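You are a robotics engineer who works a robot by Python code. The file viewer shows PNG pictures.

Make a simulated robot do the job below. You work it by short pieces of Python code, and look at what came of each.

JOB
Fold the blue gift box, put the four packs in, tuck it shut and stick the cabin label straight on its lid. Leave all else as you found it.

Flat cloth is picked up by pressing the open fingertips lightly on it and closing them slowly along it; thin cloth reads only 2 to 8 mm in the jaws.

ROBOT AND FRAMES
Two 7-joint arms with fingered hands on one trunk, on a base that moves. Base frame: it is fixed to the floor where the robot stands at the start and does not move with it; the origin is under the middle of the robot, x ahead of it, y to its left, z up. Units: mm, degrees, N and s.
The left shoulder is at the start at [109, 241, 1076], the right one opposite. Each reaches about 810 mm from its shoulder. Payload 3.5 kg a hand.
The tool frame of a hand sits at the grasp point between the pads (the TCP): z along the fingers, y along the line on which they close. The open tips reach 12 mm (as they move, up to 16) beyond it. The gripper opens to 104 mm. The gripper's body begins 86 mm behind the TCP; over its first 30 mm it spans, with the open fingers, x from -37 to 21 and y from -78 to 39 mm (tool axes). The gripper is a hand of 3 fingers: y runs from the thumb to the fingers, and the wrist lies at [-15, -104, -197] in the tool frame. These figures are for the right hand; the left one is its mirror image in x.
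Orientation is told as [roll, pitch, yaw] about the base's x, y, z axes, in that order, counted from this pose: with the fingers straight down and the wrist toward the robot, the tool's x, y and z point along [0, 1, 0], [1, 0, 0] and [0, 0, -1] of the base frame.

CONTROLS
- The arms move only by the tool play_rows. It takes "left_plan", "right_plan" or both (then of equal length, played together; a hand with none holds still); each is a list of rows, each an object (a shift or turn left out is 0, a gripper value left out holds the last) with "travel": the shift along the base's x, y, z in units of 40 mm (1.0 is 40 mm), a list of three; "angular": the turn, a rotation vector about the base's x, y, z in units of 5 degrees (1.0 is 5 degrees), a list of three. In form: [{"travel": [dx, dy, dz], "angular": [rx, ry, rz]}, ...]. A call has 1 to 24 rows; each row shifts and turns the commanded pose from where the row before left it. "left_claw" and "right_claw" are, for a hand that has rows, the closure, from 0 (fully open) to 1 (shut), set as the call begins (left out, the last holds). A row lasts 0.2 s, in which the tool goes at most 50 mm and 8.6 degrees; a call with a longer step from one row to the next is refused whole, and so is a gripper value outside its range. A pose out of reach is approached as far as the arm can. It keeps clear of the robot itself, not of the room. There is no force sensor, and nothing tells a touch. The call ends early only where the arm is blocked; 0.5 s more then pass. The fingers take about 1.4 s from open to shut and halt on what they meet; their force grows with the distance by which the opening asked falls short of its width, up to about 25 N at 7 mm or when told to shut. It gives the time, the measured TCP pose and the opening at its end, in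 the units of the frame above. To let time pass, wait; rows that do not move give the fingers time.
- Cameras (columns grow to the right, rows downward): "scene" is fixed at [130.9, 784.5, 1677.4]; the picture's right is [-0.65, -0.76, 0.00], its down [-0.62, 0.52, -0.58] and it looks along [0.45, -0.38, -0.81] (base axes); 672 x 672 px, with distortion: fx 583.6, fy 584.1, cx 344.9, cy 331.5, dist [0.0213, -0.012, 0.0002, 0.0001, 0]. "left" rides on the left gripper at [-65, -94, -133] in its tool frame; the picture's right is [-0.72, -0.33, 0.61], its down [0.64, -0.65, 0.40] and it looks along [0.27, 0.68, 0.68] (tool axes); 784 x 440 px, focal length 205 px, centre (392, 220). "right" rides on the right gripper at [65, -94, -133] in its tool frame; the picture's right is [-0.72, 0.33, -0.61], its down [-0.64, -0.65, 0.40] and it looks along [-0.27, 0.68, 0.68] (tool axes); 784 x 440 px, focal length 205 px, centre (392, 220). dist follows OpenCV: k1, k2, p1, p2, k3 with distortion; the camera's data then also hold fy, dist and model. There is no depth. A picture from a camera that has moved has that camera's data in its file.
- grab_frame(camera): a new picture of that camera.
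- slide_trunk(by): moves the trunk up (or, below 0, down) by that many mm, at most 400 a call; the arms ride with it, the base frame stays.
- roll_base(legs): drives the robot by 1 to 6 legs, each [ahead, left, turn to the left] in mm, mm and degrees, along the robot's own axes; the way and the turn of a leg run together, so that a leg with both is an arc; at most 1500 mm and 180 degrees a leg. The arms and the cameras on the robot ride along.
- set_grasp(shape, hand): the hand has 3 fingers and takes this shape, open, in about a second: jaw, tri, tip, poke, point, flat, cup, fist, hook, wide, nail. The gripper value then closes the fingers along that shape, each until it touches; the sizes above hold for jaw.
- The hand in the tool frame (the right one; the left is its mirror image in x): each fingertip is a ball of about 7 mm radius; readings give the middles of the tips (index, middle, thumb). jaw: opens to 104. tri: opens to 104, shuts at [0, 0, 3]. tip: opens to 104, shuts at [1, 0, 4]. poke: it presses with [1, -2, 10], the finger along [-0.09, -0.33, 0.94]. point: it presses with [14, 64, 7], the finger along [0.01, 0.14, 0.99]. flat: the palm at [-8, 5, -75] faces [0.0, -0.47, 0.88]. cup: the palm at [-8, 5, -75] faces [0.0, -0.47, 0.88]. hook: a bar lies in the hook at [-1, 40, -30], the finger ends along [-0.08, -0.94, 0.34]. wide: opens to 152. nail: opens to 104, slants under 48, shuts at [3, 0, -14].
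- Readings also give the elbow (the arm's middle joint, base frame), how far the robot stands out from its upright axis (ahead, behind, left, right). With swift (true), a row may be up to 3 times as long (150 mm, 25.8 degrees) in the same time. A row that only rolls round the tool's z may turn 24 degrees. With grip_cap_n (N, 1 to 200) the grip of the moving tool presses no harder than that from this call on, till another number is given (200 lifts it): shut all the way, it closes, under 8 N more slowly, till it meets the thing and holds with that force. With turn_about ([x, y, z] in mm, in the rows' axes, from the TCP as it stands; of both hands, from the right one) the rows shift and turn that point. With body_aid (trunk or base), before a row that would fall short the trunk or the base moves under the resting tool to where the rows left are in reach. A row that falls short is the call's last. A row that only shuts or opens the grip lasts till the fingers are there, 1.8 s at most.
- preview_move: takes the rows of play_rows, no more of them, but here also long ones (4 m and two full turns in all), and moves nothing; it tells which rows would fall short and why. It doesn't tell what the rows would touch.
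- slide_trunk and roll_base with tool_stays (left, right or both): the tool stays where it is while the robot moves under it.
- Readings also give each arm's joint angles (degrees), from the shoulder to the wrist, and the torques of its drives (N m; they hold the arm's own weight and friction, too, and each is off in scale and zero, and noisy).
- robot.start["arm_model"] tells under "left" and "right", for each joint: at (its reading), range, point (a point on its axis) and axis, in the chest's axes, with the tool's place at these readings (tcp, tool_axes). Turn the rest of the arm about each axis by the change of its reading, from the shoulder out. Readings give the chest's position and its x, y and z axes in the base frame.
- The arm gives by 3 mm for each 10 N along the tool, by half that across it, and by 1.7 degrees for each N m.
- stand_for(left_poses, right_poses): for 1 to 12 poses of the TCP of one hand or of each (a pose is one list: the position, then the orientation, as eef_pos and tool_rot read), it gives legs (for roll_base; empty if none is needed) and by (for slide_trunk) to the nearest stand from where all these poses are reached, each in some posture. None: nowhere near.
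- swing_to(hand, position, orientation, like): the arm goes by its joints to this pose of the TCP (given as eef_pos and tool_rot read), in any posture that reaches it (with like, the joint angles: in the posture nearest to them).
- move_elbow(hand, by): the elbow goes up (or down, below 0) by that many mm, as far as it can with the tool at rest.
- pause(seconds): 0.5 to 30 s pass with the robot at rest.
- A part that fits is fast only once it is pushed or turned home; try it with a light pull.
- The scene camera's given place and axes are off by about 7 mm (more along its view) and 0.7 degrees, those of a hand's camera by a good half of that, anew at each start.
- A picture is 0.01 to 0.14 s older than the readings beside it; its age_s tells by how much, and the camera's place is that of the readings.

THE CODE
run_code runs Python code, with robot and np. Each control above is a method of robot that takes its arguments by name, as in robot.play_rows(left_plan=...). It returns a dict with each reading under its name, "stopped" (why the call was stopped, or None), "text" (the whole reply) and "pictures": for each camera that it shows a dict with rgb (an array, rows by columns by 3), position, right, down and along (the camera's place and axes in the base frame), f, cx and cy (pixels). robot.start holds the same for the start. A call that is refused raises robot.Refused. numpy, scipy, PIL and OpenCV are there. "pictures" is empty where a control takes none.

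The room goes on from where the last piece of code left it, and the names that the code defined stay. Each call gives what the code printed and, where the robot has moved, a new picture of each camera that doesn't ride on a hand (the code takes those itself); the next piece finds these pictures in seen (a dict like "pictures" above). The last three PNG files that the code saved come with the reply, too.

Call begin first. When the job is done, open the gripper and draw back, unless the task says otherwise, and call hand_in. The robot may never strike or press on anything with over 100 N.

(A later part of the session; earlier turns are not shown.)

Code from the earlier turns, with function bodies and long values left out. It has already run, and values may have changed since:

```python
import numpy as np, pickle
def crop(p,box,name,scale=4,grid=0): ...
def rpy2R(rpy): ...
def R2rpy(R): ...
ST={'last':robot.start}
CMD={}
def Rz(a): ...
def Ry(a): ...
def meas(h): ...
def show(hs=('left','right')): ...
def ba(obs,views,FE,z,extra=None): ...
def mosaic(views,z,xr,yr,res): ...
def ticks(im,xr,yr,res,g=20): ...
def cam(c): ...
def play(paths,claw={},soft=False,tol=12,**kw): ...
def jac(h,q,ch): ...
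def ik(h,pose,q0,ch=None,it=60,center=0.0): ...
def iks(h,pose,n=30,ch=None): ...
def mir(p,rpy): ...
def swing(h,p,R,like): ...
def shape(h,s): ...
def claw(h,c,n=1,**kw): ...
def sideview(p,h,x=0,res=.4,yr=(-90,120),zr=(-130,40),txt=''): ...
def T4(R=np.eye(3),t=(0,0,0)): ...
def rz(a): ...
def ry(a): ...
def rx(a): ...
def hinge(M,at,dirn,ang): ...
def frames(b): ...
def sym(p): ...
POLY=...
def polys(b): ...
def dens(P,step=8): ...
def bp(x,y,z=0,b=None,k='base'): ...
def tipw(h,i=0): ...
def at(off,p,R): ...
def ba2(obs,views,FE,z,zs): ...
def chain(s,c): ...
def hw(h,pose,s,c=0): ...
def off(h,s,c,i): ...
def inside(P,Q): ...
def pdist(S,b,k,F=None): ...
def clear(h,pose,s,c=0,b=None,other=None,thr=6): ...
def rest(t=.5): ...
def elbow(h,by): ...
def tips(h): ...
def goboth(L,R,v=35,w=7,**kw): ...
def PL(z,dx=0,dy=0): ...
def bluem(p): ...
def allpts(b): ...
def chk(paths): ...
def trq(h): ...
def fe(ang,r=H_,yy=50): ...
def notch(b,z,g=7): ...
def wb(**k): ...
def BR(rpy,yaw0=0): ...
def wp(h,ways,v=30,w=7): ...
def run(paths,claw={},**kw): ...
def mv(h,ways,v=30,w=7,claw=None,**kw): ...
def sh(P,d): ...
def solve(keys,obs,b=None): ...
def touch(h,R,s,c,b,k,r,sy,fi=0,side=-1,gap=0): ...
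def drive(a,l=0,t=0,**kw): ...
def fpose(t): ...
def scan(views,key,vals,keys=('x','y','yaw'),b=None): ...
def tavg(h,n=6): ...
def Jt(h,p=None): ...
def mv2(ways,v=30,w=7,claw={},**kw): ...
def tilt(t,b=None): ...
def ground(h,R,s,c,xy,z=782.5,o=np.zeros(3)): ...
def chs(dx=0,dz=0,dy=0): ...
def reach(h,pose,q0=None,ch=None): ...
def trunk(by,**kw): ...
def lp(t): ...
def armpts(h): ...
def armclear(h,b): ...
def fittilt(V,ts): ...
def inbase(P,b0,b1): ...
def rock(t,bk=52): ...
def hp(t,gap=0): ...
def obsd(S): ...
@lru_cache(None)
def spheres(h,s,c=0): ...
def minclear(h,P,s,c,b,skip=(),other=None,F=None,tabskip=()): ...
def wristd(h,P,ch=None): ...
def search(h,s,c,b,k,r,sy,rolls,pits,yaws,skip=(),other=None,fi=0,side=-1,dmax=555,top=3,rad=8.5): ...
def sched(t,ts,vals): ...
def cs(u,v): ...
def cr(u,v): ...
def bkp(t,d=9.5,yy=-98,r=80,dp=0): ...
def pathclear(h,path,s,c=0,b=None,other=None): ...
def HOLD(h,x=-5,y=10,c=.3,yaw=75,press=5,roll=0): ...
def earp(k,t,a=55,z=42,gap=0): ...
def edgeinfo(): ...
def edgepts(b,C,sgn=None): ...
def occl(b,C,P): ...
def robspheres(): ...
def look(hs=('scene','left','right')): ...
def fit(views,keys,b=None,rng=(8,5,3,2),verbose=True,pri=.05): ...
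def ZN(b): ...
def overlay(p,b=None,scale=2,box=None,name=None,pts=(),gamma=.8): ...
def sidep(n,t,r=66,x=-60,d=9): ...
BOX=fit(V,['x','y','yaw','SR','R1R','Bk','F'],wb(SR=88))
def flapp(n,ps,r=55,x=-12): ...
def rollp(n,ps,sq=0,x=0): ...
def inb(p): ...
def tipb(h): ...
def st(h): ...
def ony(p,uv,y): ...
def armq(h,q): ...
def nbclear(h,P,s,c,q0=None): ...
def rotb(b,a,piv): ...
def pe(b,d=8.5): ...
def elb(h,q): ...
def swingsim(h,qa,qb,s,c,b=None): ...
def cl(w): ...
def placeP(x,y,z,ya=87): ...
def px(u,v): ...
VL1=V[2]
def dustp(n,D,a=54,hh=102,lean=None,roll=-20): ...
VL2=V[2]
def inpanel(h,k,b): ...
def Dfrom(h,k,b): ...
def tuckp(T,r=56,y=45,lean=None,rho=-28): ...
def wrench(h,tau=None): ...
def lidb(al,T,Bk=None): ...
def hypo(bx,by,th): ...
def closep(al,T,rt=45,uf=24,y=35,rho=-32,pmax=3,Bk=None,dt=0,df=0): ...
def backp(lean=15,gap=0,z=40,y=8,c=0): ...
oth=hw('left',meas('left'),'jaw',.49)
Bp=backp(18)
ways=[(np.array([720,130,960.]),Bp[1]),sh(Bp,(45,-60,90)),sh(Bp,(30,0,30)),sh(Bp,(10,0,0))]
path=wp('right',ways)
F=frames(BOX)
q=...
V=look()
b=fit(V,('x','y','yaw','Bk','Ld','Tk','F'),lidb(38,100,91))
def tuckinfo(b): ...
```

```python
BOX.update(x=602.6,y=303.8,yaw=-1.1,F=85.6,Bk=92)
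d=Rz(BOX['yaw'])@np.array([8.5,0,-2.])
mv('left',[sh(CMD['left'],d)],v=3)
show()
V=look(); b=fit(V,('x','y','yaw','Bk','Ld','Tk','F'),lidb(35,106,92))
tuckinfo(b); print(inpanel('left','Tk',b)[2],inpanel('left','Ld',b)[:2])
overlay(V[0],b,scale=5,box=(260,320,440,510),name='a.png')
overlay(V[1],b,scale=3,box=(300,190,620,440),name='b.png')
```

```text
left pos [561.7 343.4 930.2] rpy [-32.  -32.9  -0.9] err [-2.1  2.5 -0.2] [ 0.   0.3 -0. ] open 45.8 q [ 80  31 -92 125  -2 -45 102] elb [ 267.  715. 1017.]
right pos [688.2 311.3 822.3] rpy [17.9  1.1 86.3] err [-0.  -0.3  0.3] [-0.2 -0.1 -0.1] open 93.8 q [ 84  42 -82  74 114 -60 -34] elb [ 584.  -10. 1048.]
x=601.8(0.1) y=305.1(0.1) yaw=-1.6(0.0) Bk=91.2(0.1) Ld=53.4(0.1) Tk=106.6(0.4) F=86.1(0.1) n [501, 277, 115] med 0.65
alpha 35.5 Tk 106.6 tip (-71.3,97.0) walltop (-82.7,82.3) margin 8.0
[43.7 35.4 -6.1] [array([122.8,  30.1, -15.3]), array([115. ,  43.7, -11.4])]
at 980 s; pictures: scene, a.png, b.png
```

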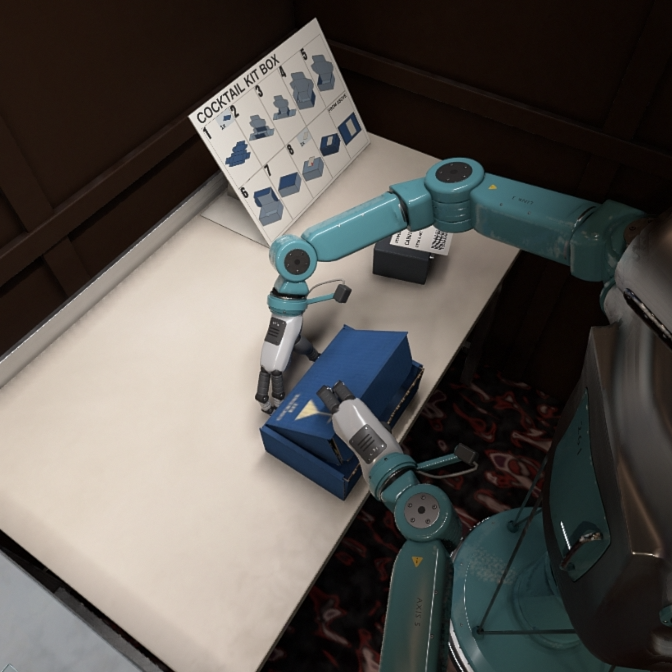

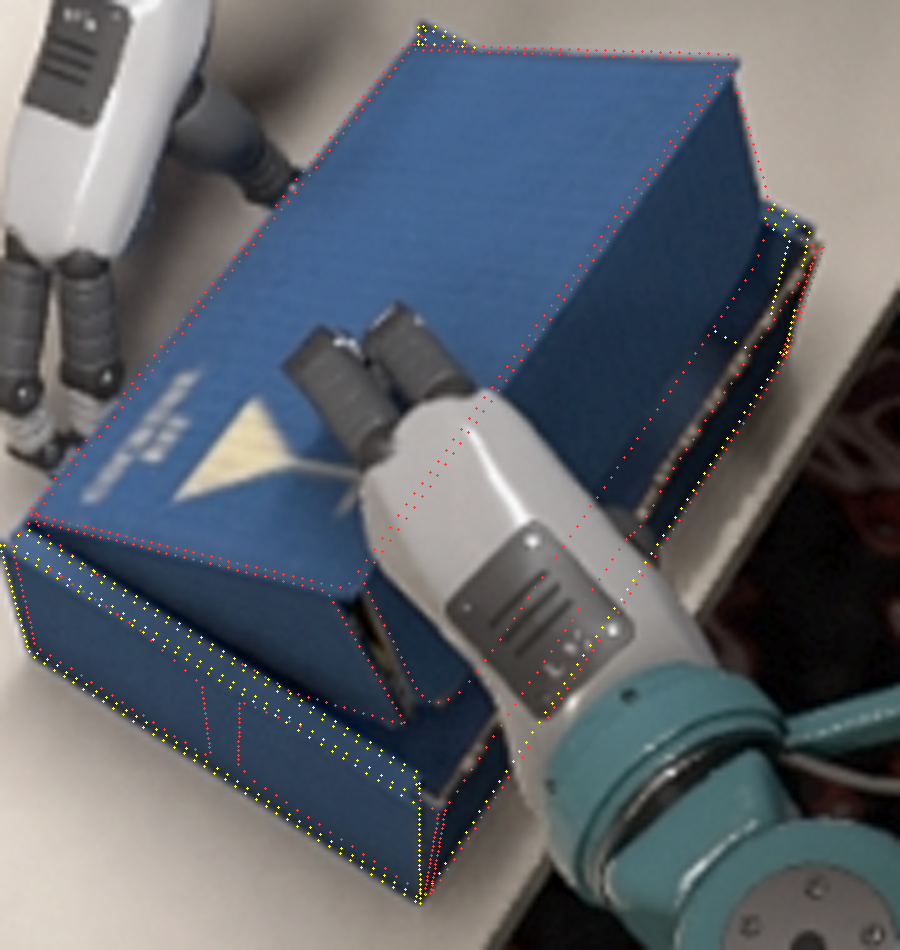

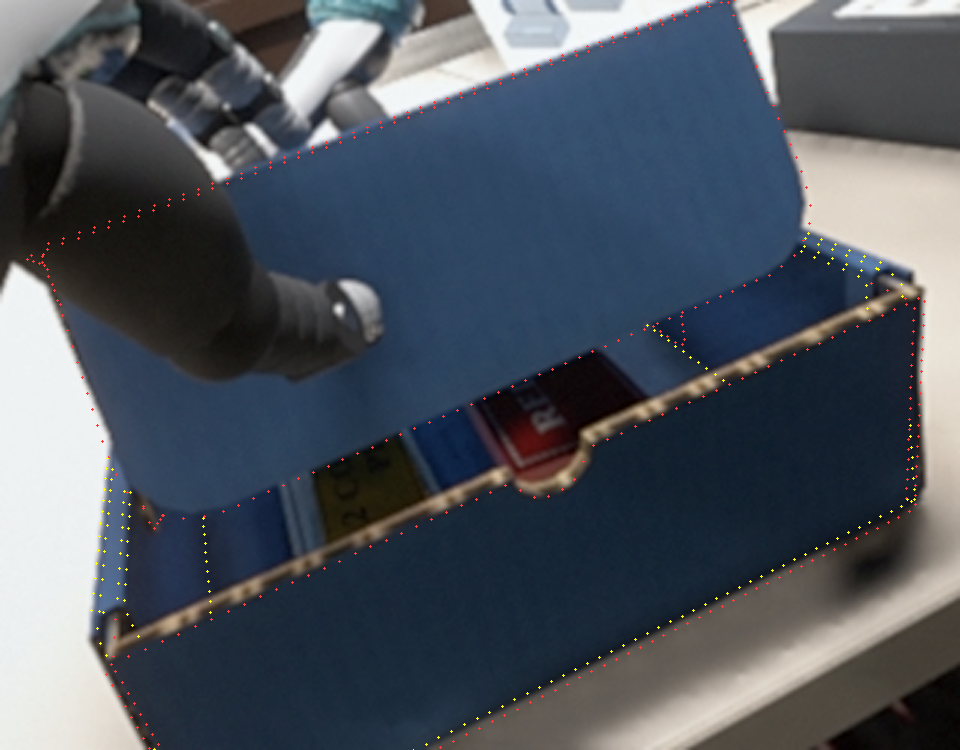

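```python
BOX.update(x=602.2,y=304.3,yaw=-1.3,Bk=91.2,Ld=53.4,Tk=106.6,F=86)
hg=bp(0,0,0,BOX,'Ld'); Rb=Rz(BOX['yaw'])
def hrot(a): return Rb@Ry(-a)@Rb.T
P=CMD['left']; ot=off('left','jaw',.56,2); t0=P[0]+P[1]@ot
def low(a): return at(ot,hg+hrot(a)@(t0-hg),hrot(a*.5)@P[1])
print(inb(low(10)[0]),inb(P[0]),clear('left',low(10),'jaw',.56,lidb(25.5,106.6),thr=12))
mv('left',[low(a) for a in (2.5,5,7.5,10)],v=5,w=3)
show()
V=look(); b=fit(V,('x','y','yaw','Bk','Ld','Tk','F'),lidb(25.5,106,91))
tuckinfo(b); print(inpanel('left','Tk',b)[2],inpanel('left','Ld',b)[:2])
overlay(V[0],b,scale=5,box=(260,320,440,510),name='a.png')
overlay(V[1],{},scale=3,box=(300,190,620,440),name='b.png')
```

```text
[-47.3  35.8 127.2] [-39.2  35.8 150. ] Ld:middletip/2.0 Tk:thumbtip/-5.7
left pos [552.8 344.4 907.4] rpy [-32.2 -38.   -0.6] err [-2.9  3.3 -0.2] [-0.1  0.2  0.1] open 46.5 q [ 72  32 -92 124 -16 -42 104] elb [245. 713. 982.]
right pos [688.4 311.4 822.3] rpy [17.9  1.  86.3] err [ 0.1 -0.1  0.3] [-0.1 -0.1 -0.1] open 93.3 q [ 84  42 -82  74 114 -60 -34] elb [ 584.  -10. 1048.]
x=602.4(0.1) y=305.7(0.1) yaw=-1.6(0.0) Bk=91.5(0.1) Ld=61.3(0.1) Tk=102.8(0.3) F=86.9(0.1) n [511, 254, 115] med 0.71
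alpha 27.3 Tk 102.8 tip (-77.3,77.1) walltop (-81.6,82.4) margin 1.5
[48.7 35.3 -4. ] [array([119.5,  30.2,  -9.4]), array([111.9,  43.9,  -5. ])]
at 985 s; pictures: scene, a.png, b.png
```

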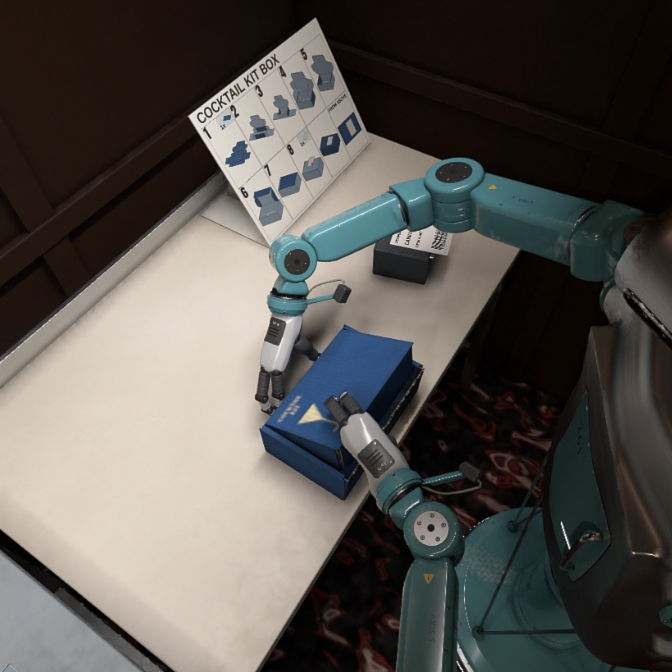

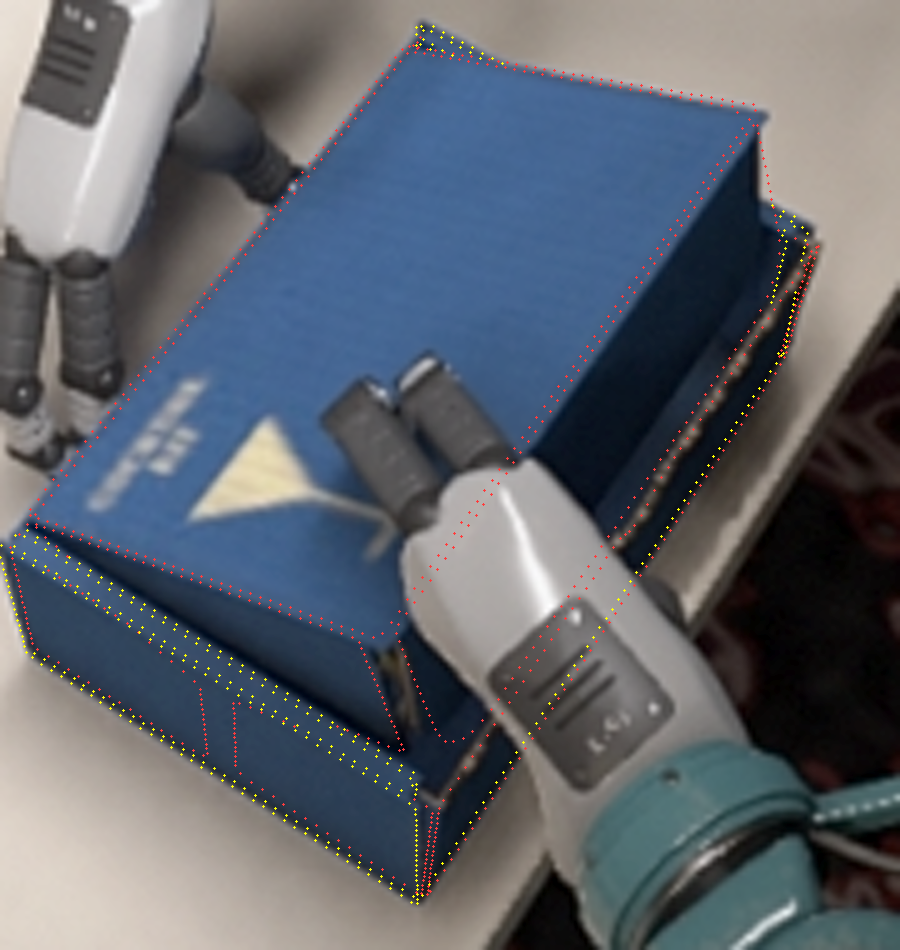

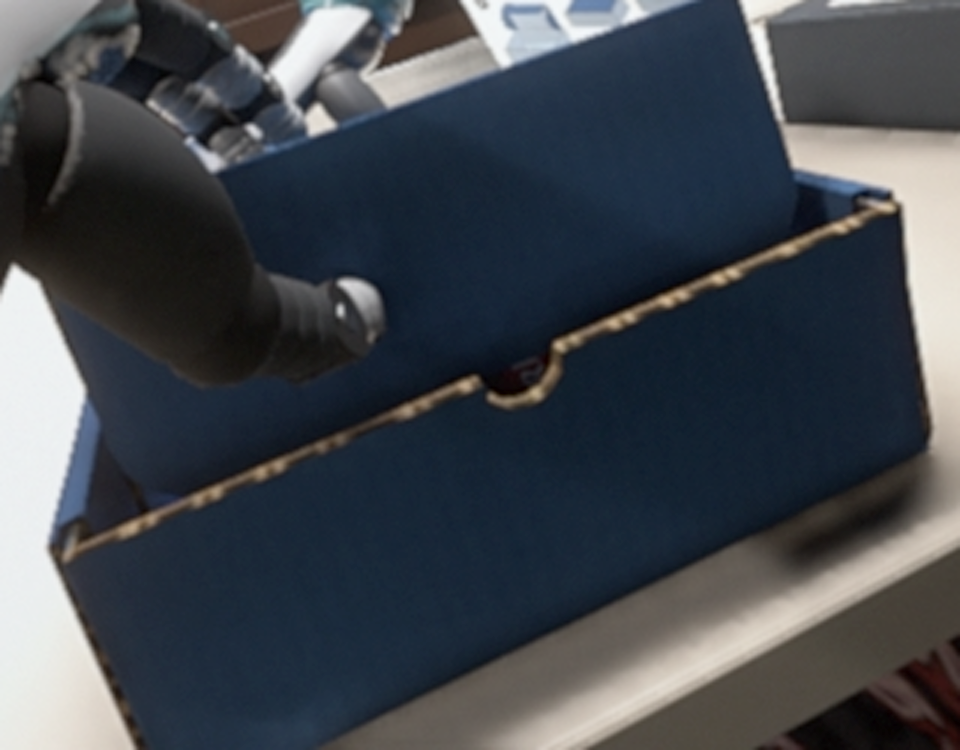

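```python
mv('left',[low(12.5)],v=4,w=3)
P=CMD['left']; om=tips('left')[1].copy(); m0=P[0]+P[1]@om; print(om,inb(m0),R2rpy(P[1]))
def fin(a,pit,rho): return at(om,hg+hrot(a)@(m0-hg),BR([0,pit,0])@Ry(rho))
seq=[fin(.7,-33,-32),fin(1.5,-26,-32),fin(3,-18,-31),fin(5,-10,-30)]
for Pp,al in zip(seq,(23.3,22.5,21,19)): print(clear('left',Pp,'jaw',.56,lidb(al,100),other=hw('right',CMD['right'],'jaw',0),thr=10))
mv('left',seq,v=6,w=4)
show()
V=look(); b=fit(V,('x','y','yaw','Bk','Ld','Tk','F'),dict(lidb(19,98,90),F=83))
tuckinfo(b); print(inpanel('left','Tk',b)[2],inpanel('left','Ld',b)[:2])
overlay(V[0],b,scale=5,box=(260,320,440,510),name='a.png')
overlay(V[1],{},scale=3,box=(300,190,620,440),name='b.png')
```

```text
[11.9 30.8  3.8] [-18.9  44.1 133.5] [-32.1 -39.5  -0.8]
Ld:middletip/-0.5 Tk:thumbtip/-5.4
Ld:middletip/-0.3 Tk:thumbtip/-0.6
Ld:middletip/-0.1 Tk:thumbtip/3.8
Ld:middletip/0.1 Tk:thumbtip/6.9
left pos [546.8 342.8 909.8] rpy [-30.1 -10.3  -1.3] err [-1.3  1.6  0.5] [-0.1 -0.3 -0. ] open 45.7 q [ 97  27 -98 122  34 -46  99] elb [ 298.  708. 1092.]
right pos [687.8 311.6 822.3] rpy [17.9  1.  86.3] err [-0.4  0.   0.3] [-0.1 -0.1 -0.1] open 96.0 q [ 84  42 -82  75 114 -60 -34] elb [ 585.  -16. 1046.]
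x=600.0(0.1) y=304.9(0.1) yaw=-1.6(0.1) Bk=91.8(0.1) Ld=68.8(0.1) Tk=105.5(0.3) F=85.0(0.1) n [484, 394, 136] med 0.67
alpha 19.3 Tk 105.5 tip (-72.0,55.7) walltop (-84.2,82.2) margin 7.1
[ 11.4  34.4 -15.9] [array([110.8,  29.1, -16.4]), array([108.2,  44.1,  -8.8])]
at 991 s; pictures: scene, a.png, b.png
```

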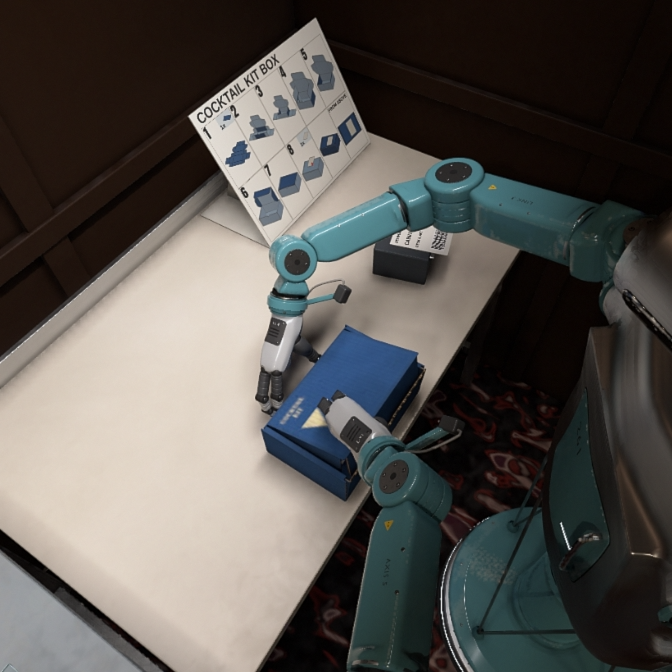

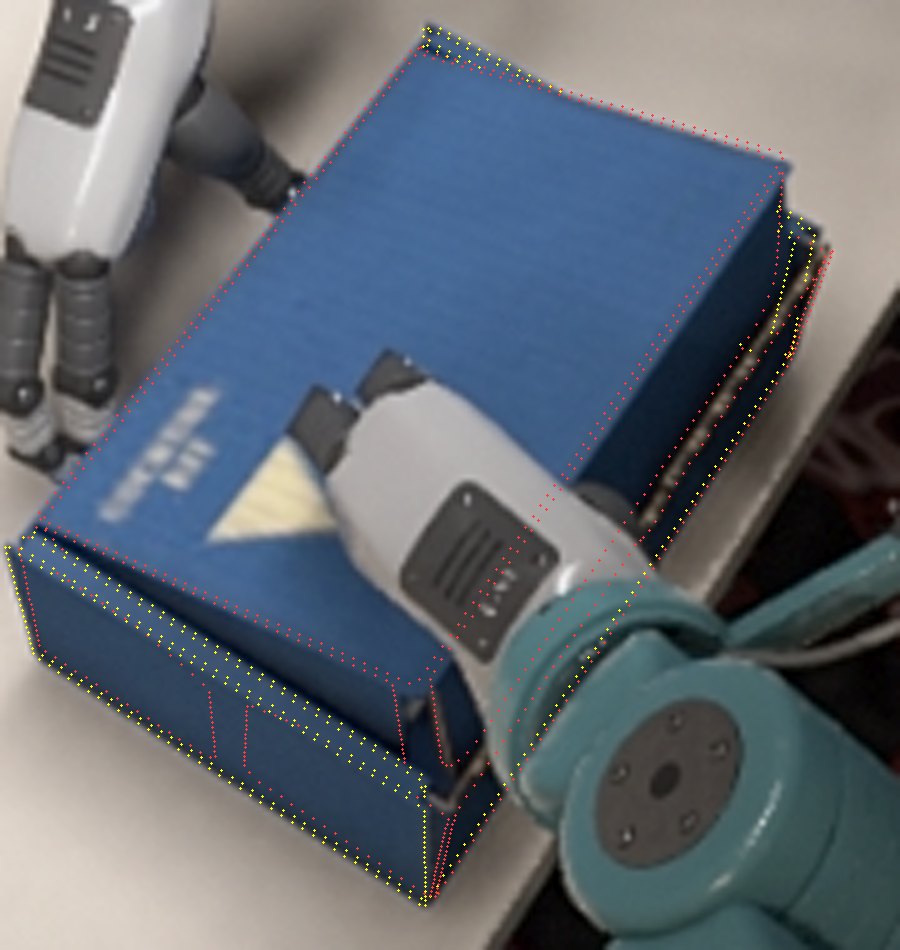

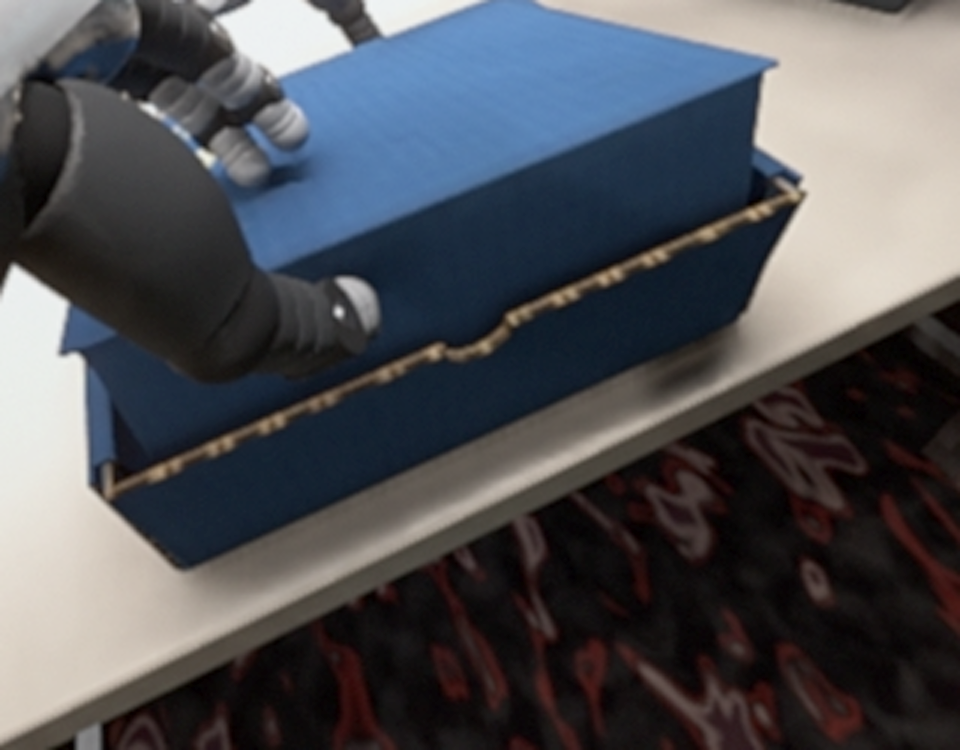

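```python
BOX.update(x=600.2,y=304.6,yaw=-1.5)
m=inb(CMD['left'][0]+CMD['left'][1]@om); print(m)
def prs(x,z,pit,rho): return at(om,bp(x,m[1],z),BR([0,pit,0])@Ry(rho))
for x,z,pit,rho in ((m[0]-3,116,-3,-26),(m[0]-5,106,3,-22),(m[0]-6,98,7,-18),(m[0]-6.5,93,8,-16)):
    mv('left',[prs(x,z,pit,rho)],v=5,w=4); M=meas('left'); print(z,M[0]-CMD['left'][0],trq('left'),tipb('left'))
V=look(); b=fit(V,('x','y','yaw','Bk','Ld','F'),dict(lidb(2,90,90),F=85))
tuckinfo(b)
overlay(V[0],b,scale=5,box=(260,320,440,510),name='a.png')
overlay(V[1],{},scale=3,box=(300,190,620,440),name='b.png')
```

```text
[-21.2  43.7 125.1]
116 [-2.6  2.4  0.2] [10.3 -0.8  6.9  2. ] [array([-27.9,  29.7, 124.1]), array([-26.6,  44.8, 115.9]), array([-88.9,  35.4, 119.2])]
106 [-2.4  0.9 -0.8] [10.7  0.2  6.6  1.6] [array([-28.9,  27.7, 111.9]), array([-29.4,  43.7, 105.9]), array([-90.1,  33.6, 114. ])]
98 [-1.3  0.8  0.5] [11.4  0.4  6.5  1.3] [array([-28.5,  27.4, 104. ]), array([-29.6,  44.6,  99. ]), array([-89.3,  32.9, 110.8])]
93 [-2.   2.2  0.8] [10.5  0.2  6.8  1. ] [array([-29.7,  28.4,  98.9]), array([-30.4,  44.5,  94.4]), array([-90.4,  34.4, 106.7])]
x=601.8(0.1) y=305.2(0.1) yaw=-1.9(0.1) Bk=92.5(0.1) Ld=84.6(0.1) F=83.9(0.1) n [342, 333, 109] med 0.55
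alpha 2.9 Tk 90.0 tip (-80.0,13.6) walltop (-85.9,82.0) margin -11.6
at 998 s; pictures: scene, a.png, b.png
```

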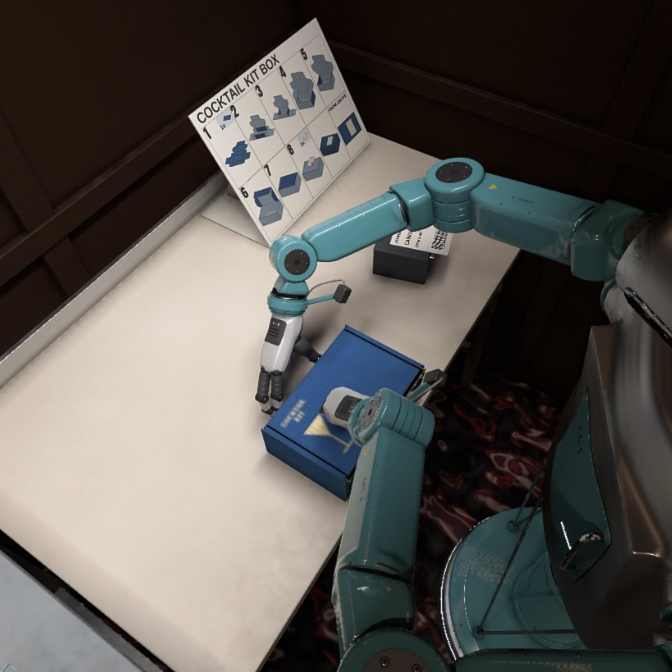

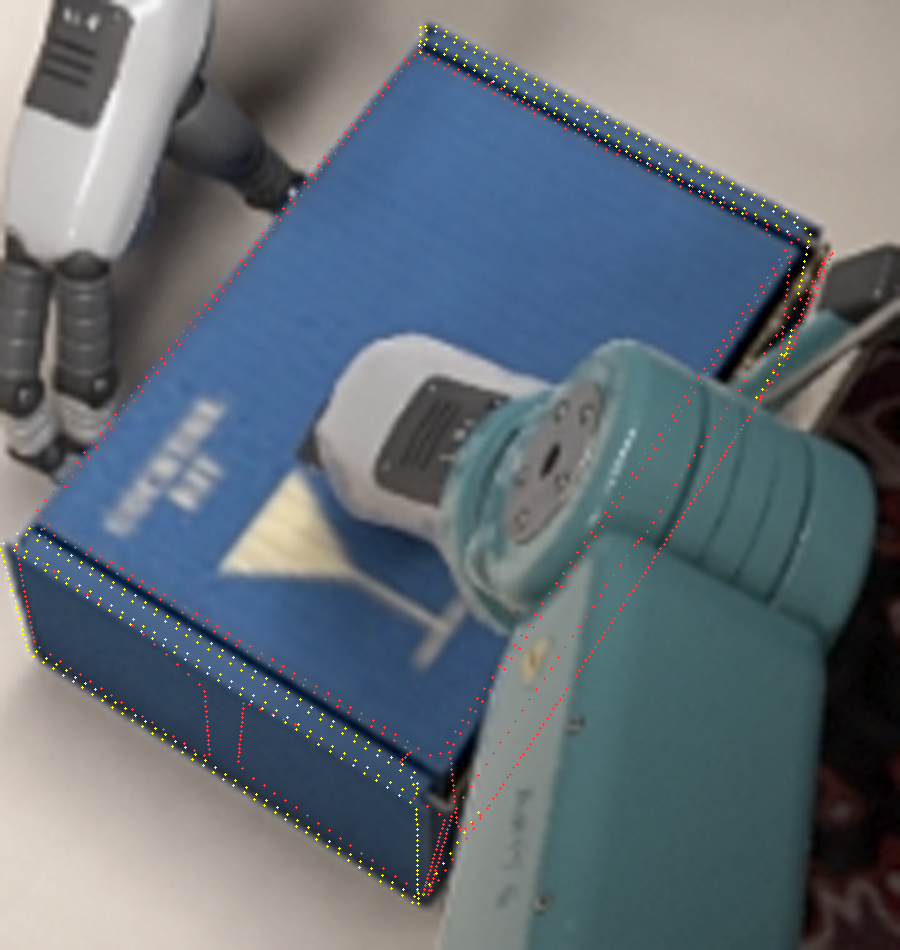

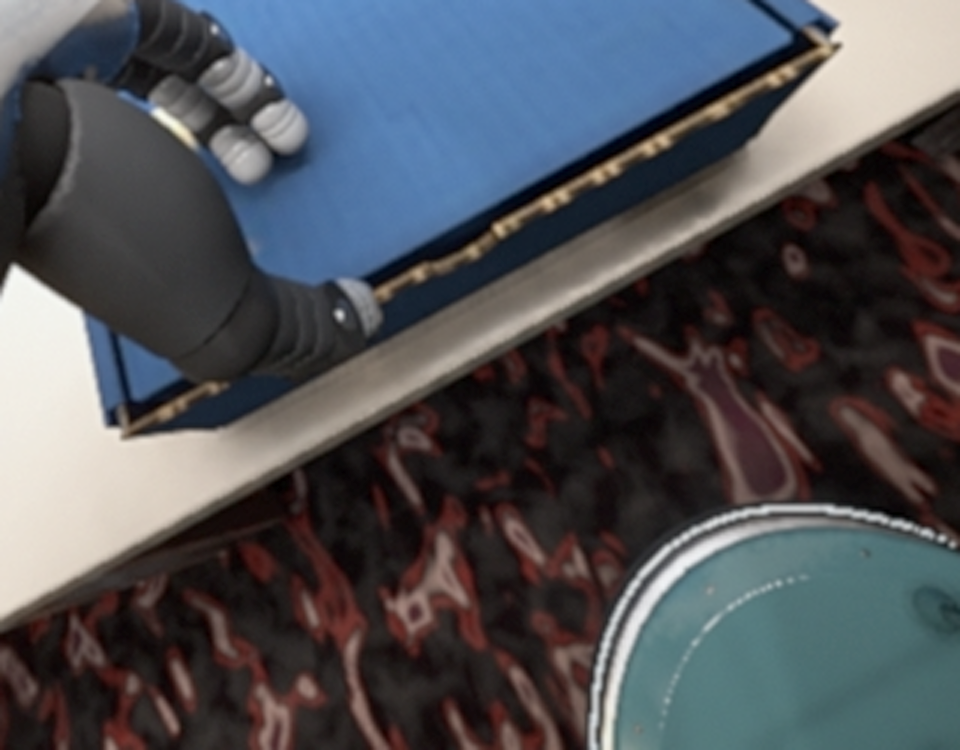

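```python
for z in (91,89,87,85):
    mv('left',[prs(m[0]-6.5,z,8,-16)],v=3,w=4); M=meas('left'); e=M[0]-CMD['left'][0]; print(z,e,trq('left'),tipb('left')[1])
    if e[2]>3: break
V=look()
overlay(V[0],{},scale=5,box=(260,320,440,510),name='a.png')
overlay(V[1],{},scale=3,box=(300,190,620,440),name='b.png')
```

```text
91 [-0.7  1.   0.7] [10.2 -0.3  6.6  0.9] [-29.2  44.3  92.3]
89 [-1.9  2.4  1.1] [10.5 -0.3  5.8  1.2] [-30.4  45.6  90.8]
87 [-1.6  1.   2.1] [ 9.4 -0.8  4.4  1.9] [-30.3  43.8  91.4]
85 [0.2 1.4 4.1] [ 8.5 -0.8  3.4  1.4] [-28.4  44.2  91.4]
at 1003 s; pictures: scene, a.png, b.png
```

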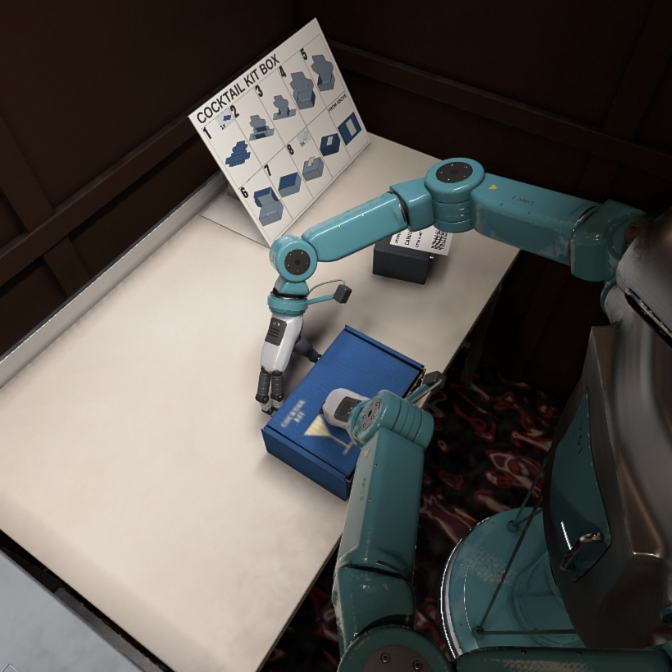

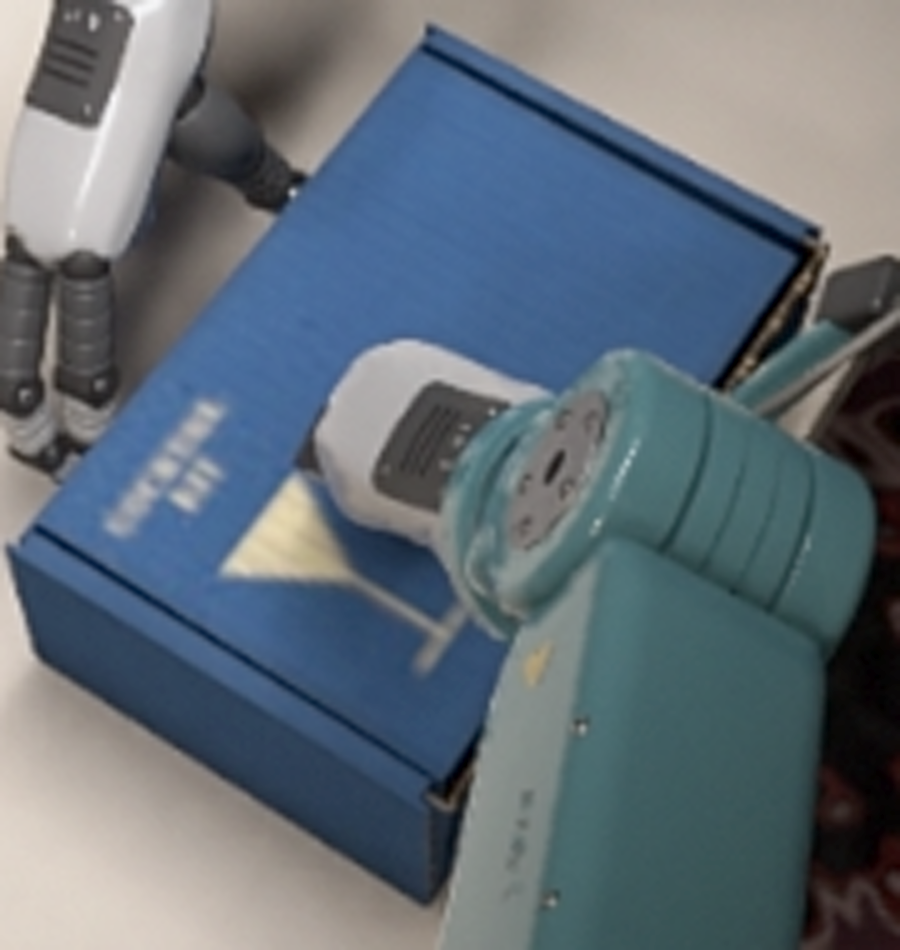

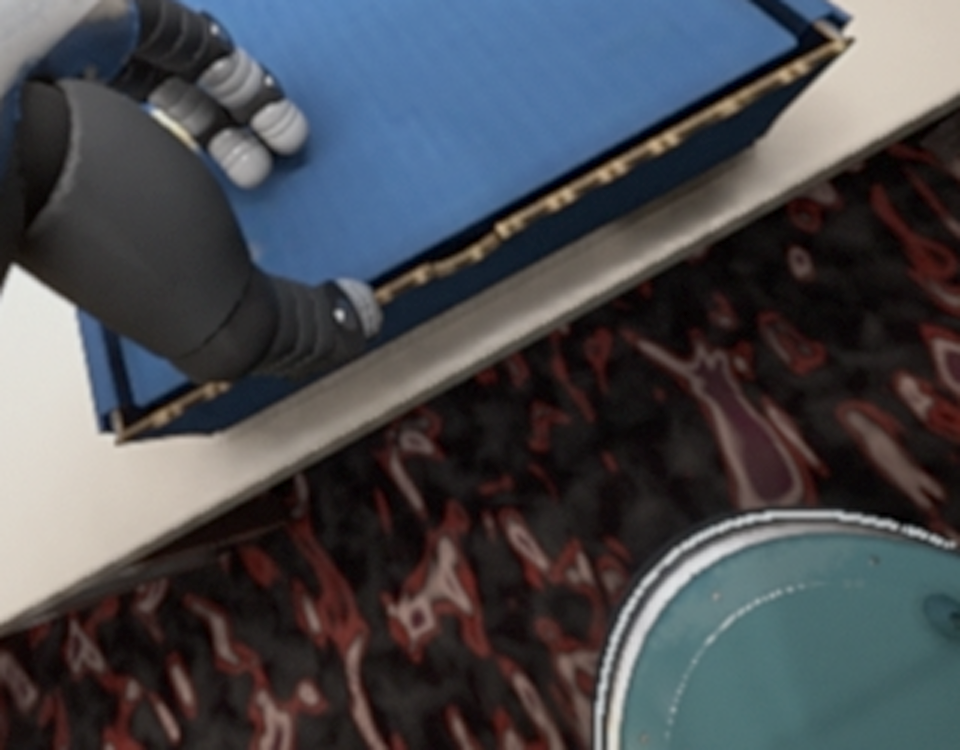

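```python
mv('left',[prs(m[0]-6.5,86,8,-16)],v=3)
ways=[sh(Bp,(20,0,0)),sh(Bp,(35,-10,60)),sh(Bp,(35,-120,110)),(np.array([600,110,900.]),BR([0,-10,85]))]
path=wp('right',ways); print(pathclear('right',path,'jaw',0,lidb(0,90,90),other=hw('left',meas('left'),'jaw',.56)))
mv('right',ways,v=25,claw=.5)
rest(30); rest(25)
Va=look()
P=CMD['left']
mv('left',[sh(P,(0,0,14))],v=2.5); mv('left',[sh(P,(0,0,50))],v=15); mv('left',[sh(P,(-40,200,70))],v=25)
rest(5)
V=look(); b=fit(V,('x','y','yaw','Bk','Ld','F'),dict(lidb(1,90,90),F=85))
tuckinfo(b)
overlay(V[0],{},scale=5,box=(260,320,440,510),name='a.png')
overlay(V[1],b,scale=1.5,name='b.png')
overlay(V[2],{},scale=3,box=(240,60,520,340),name='c.png')
```

```text
(17.8, 'Bk:indextip', 0)
x=600.6(0.1) y=305.4(0.1) yaw=-1.6(0.1) Bk=92.0(0.1) Ld=83.9(0.2) F=83.8(0.1) n [542, 606, 284] med 0.7
alpha 4.1 Tk 90.0 tip (-80.6,16.8) walltop (-86.0,82.0) margin -10.7
at 1075 s; pictures: scene, a.png, b.png, c.png
```

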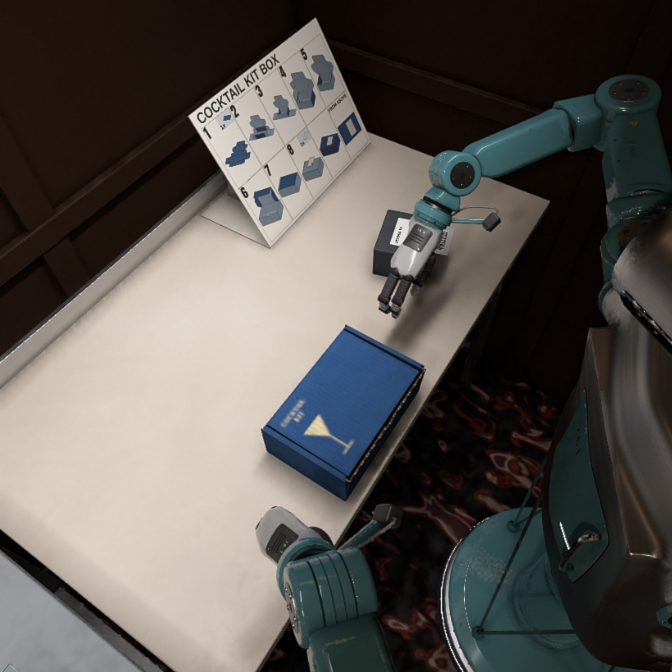

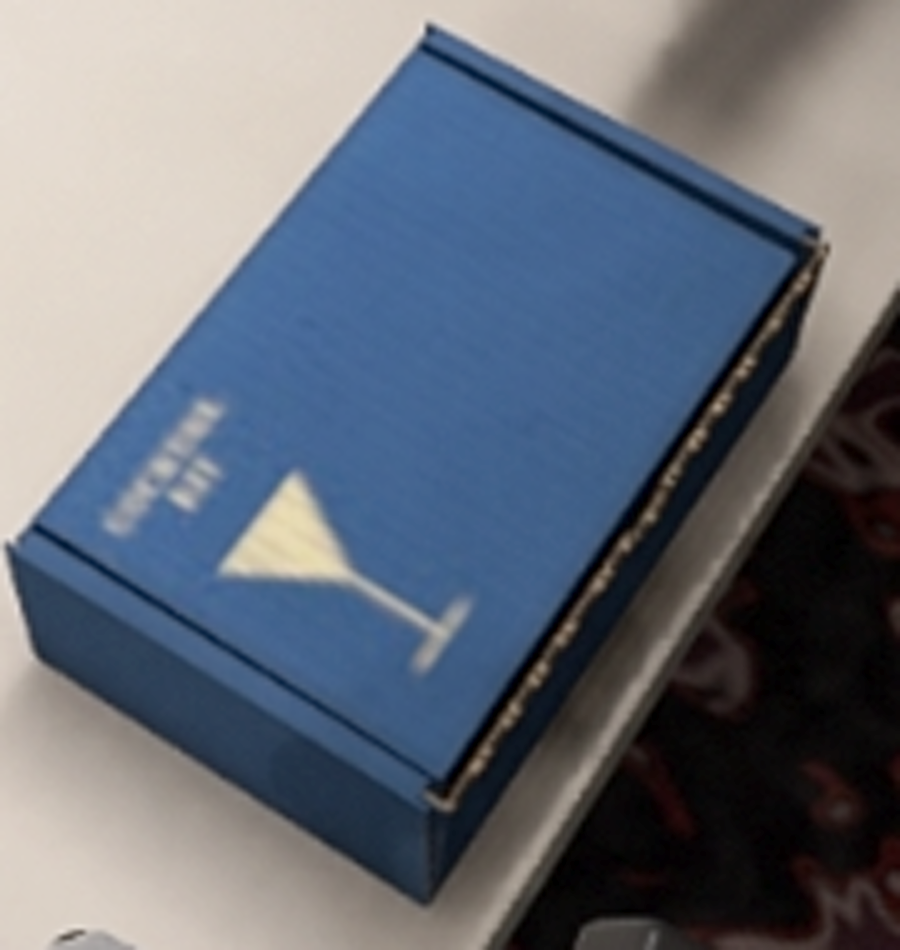

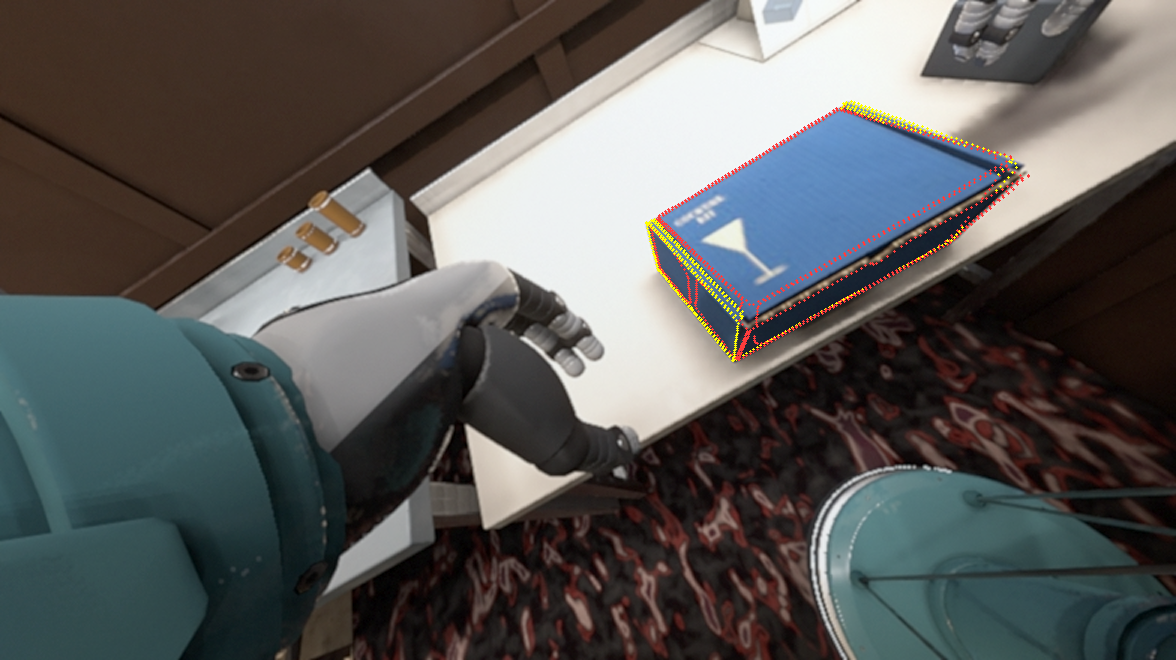

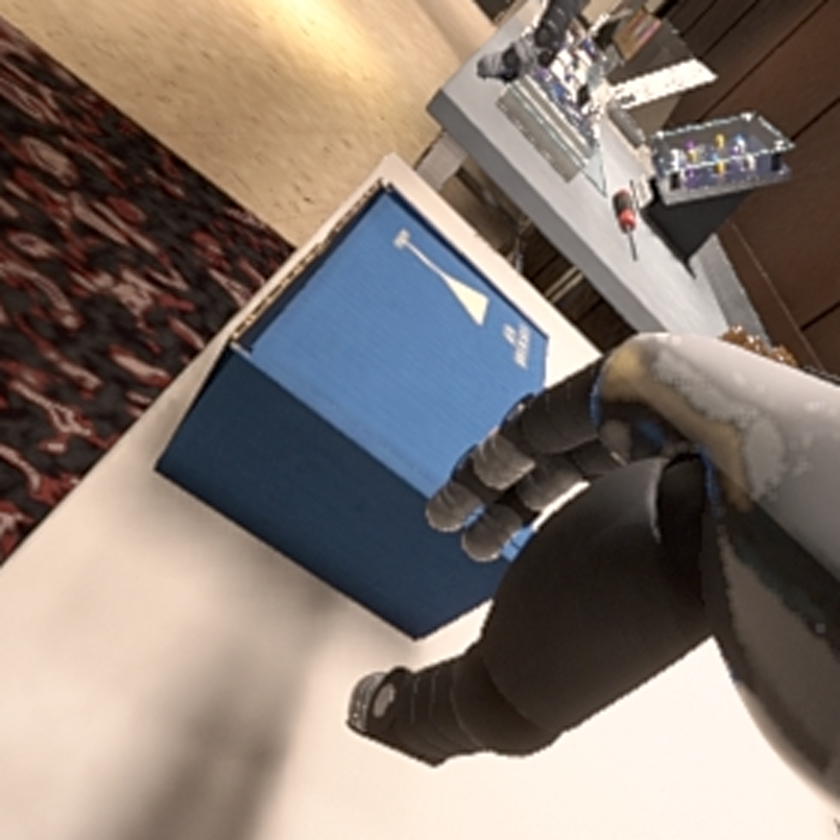

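```python
BOX.update(x=600.4,y=305.2,yaw=-1.6,Bk=90.5,Ld=89.5,Tk=90,F=84.5)
crop(VL1,(170,30,340,180),'a.png',scale=6,grid=10)
crop(VL2,(0,0,200,250),'b.png',scale=4,grid=20)
crop(VL1,(340,40,470,175),'c.png',scale=7)
```

```text
at 1075 s; pictures: a.png, b.png, c.png
```

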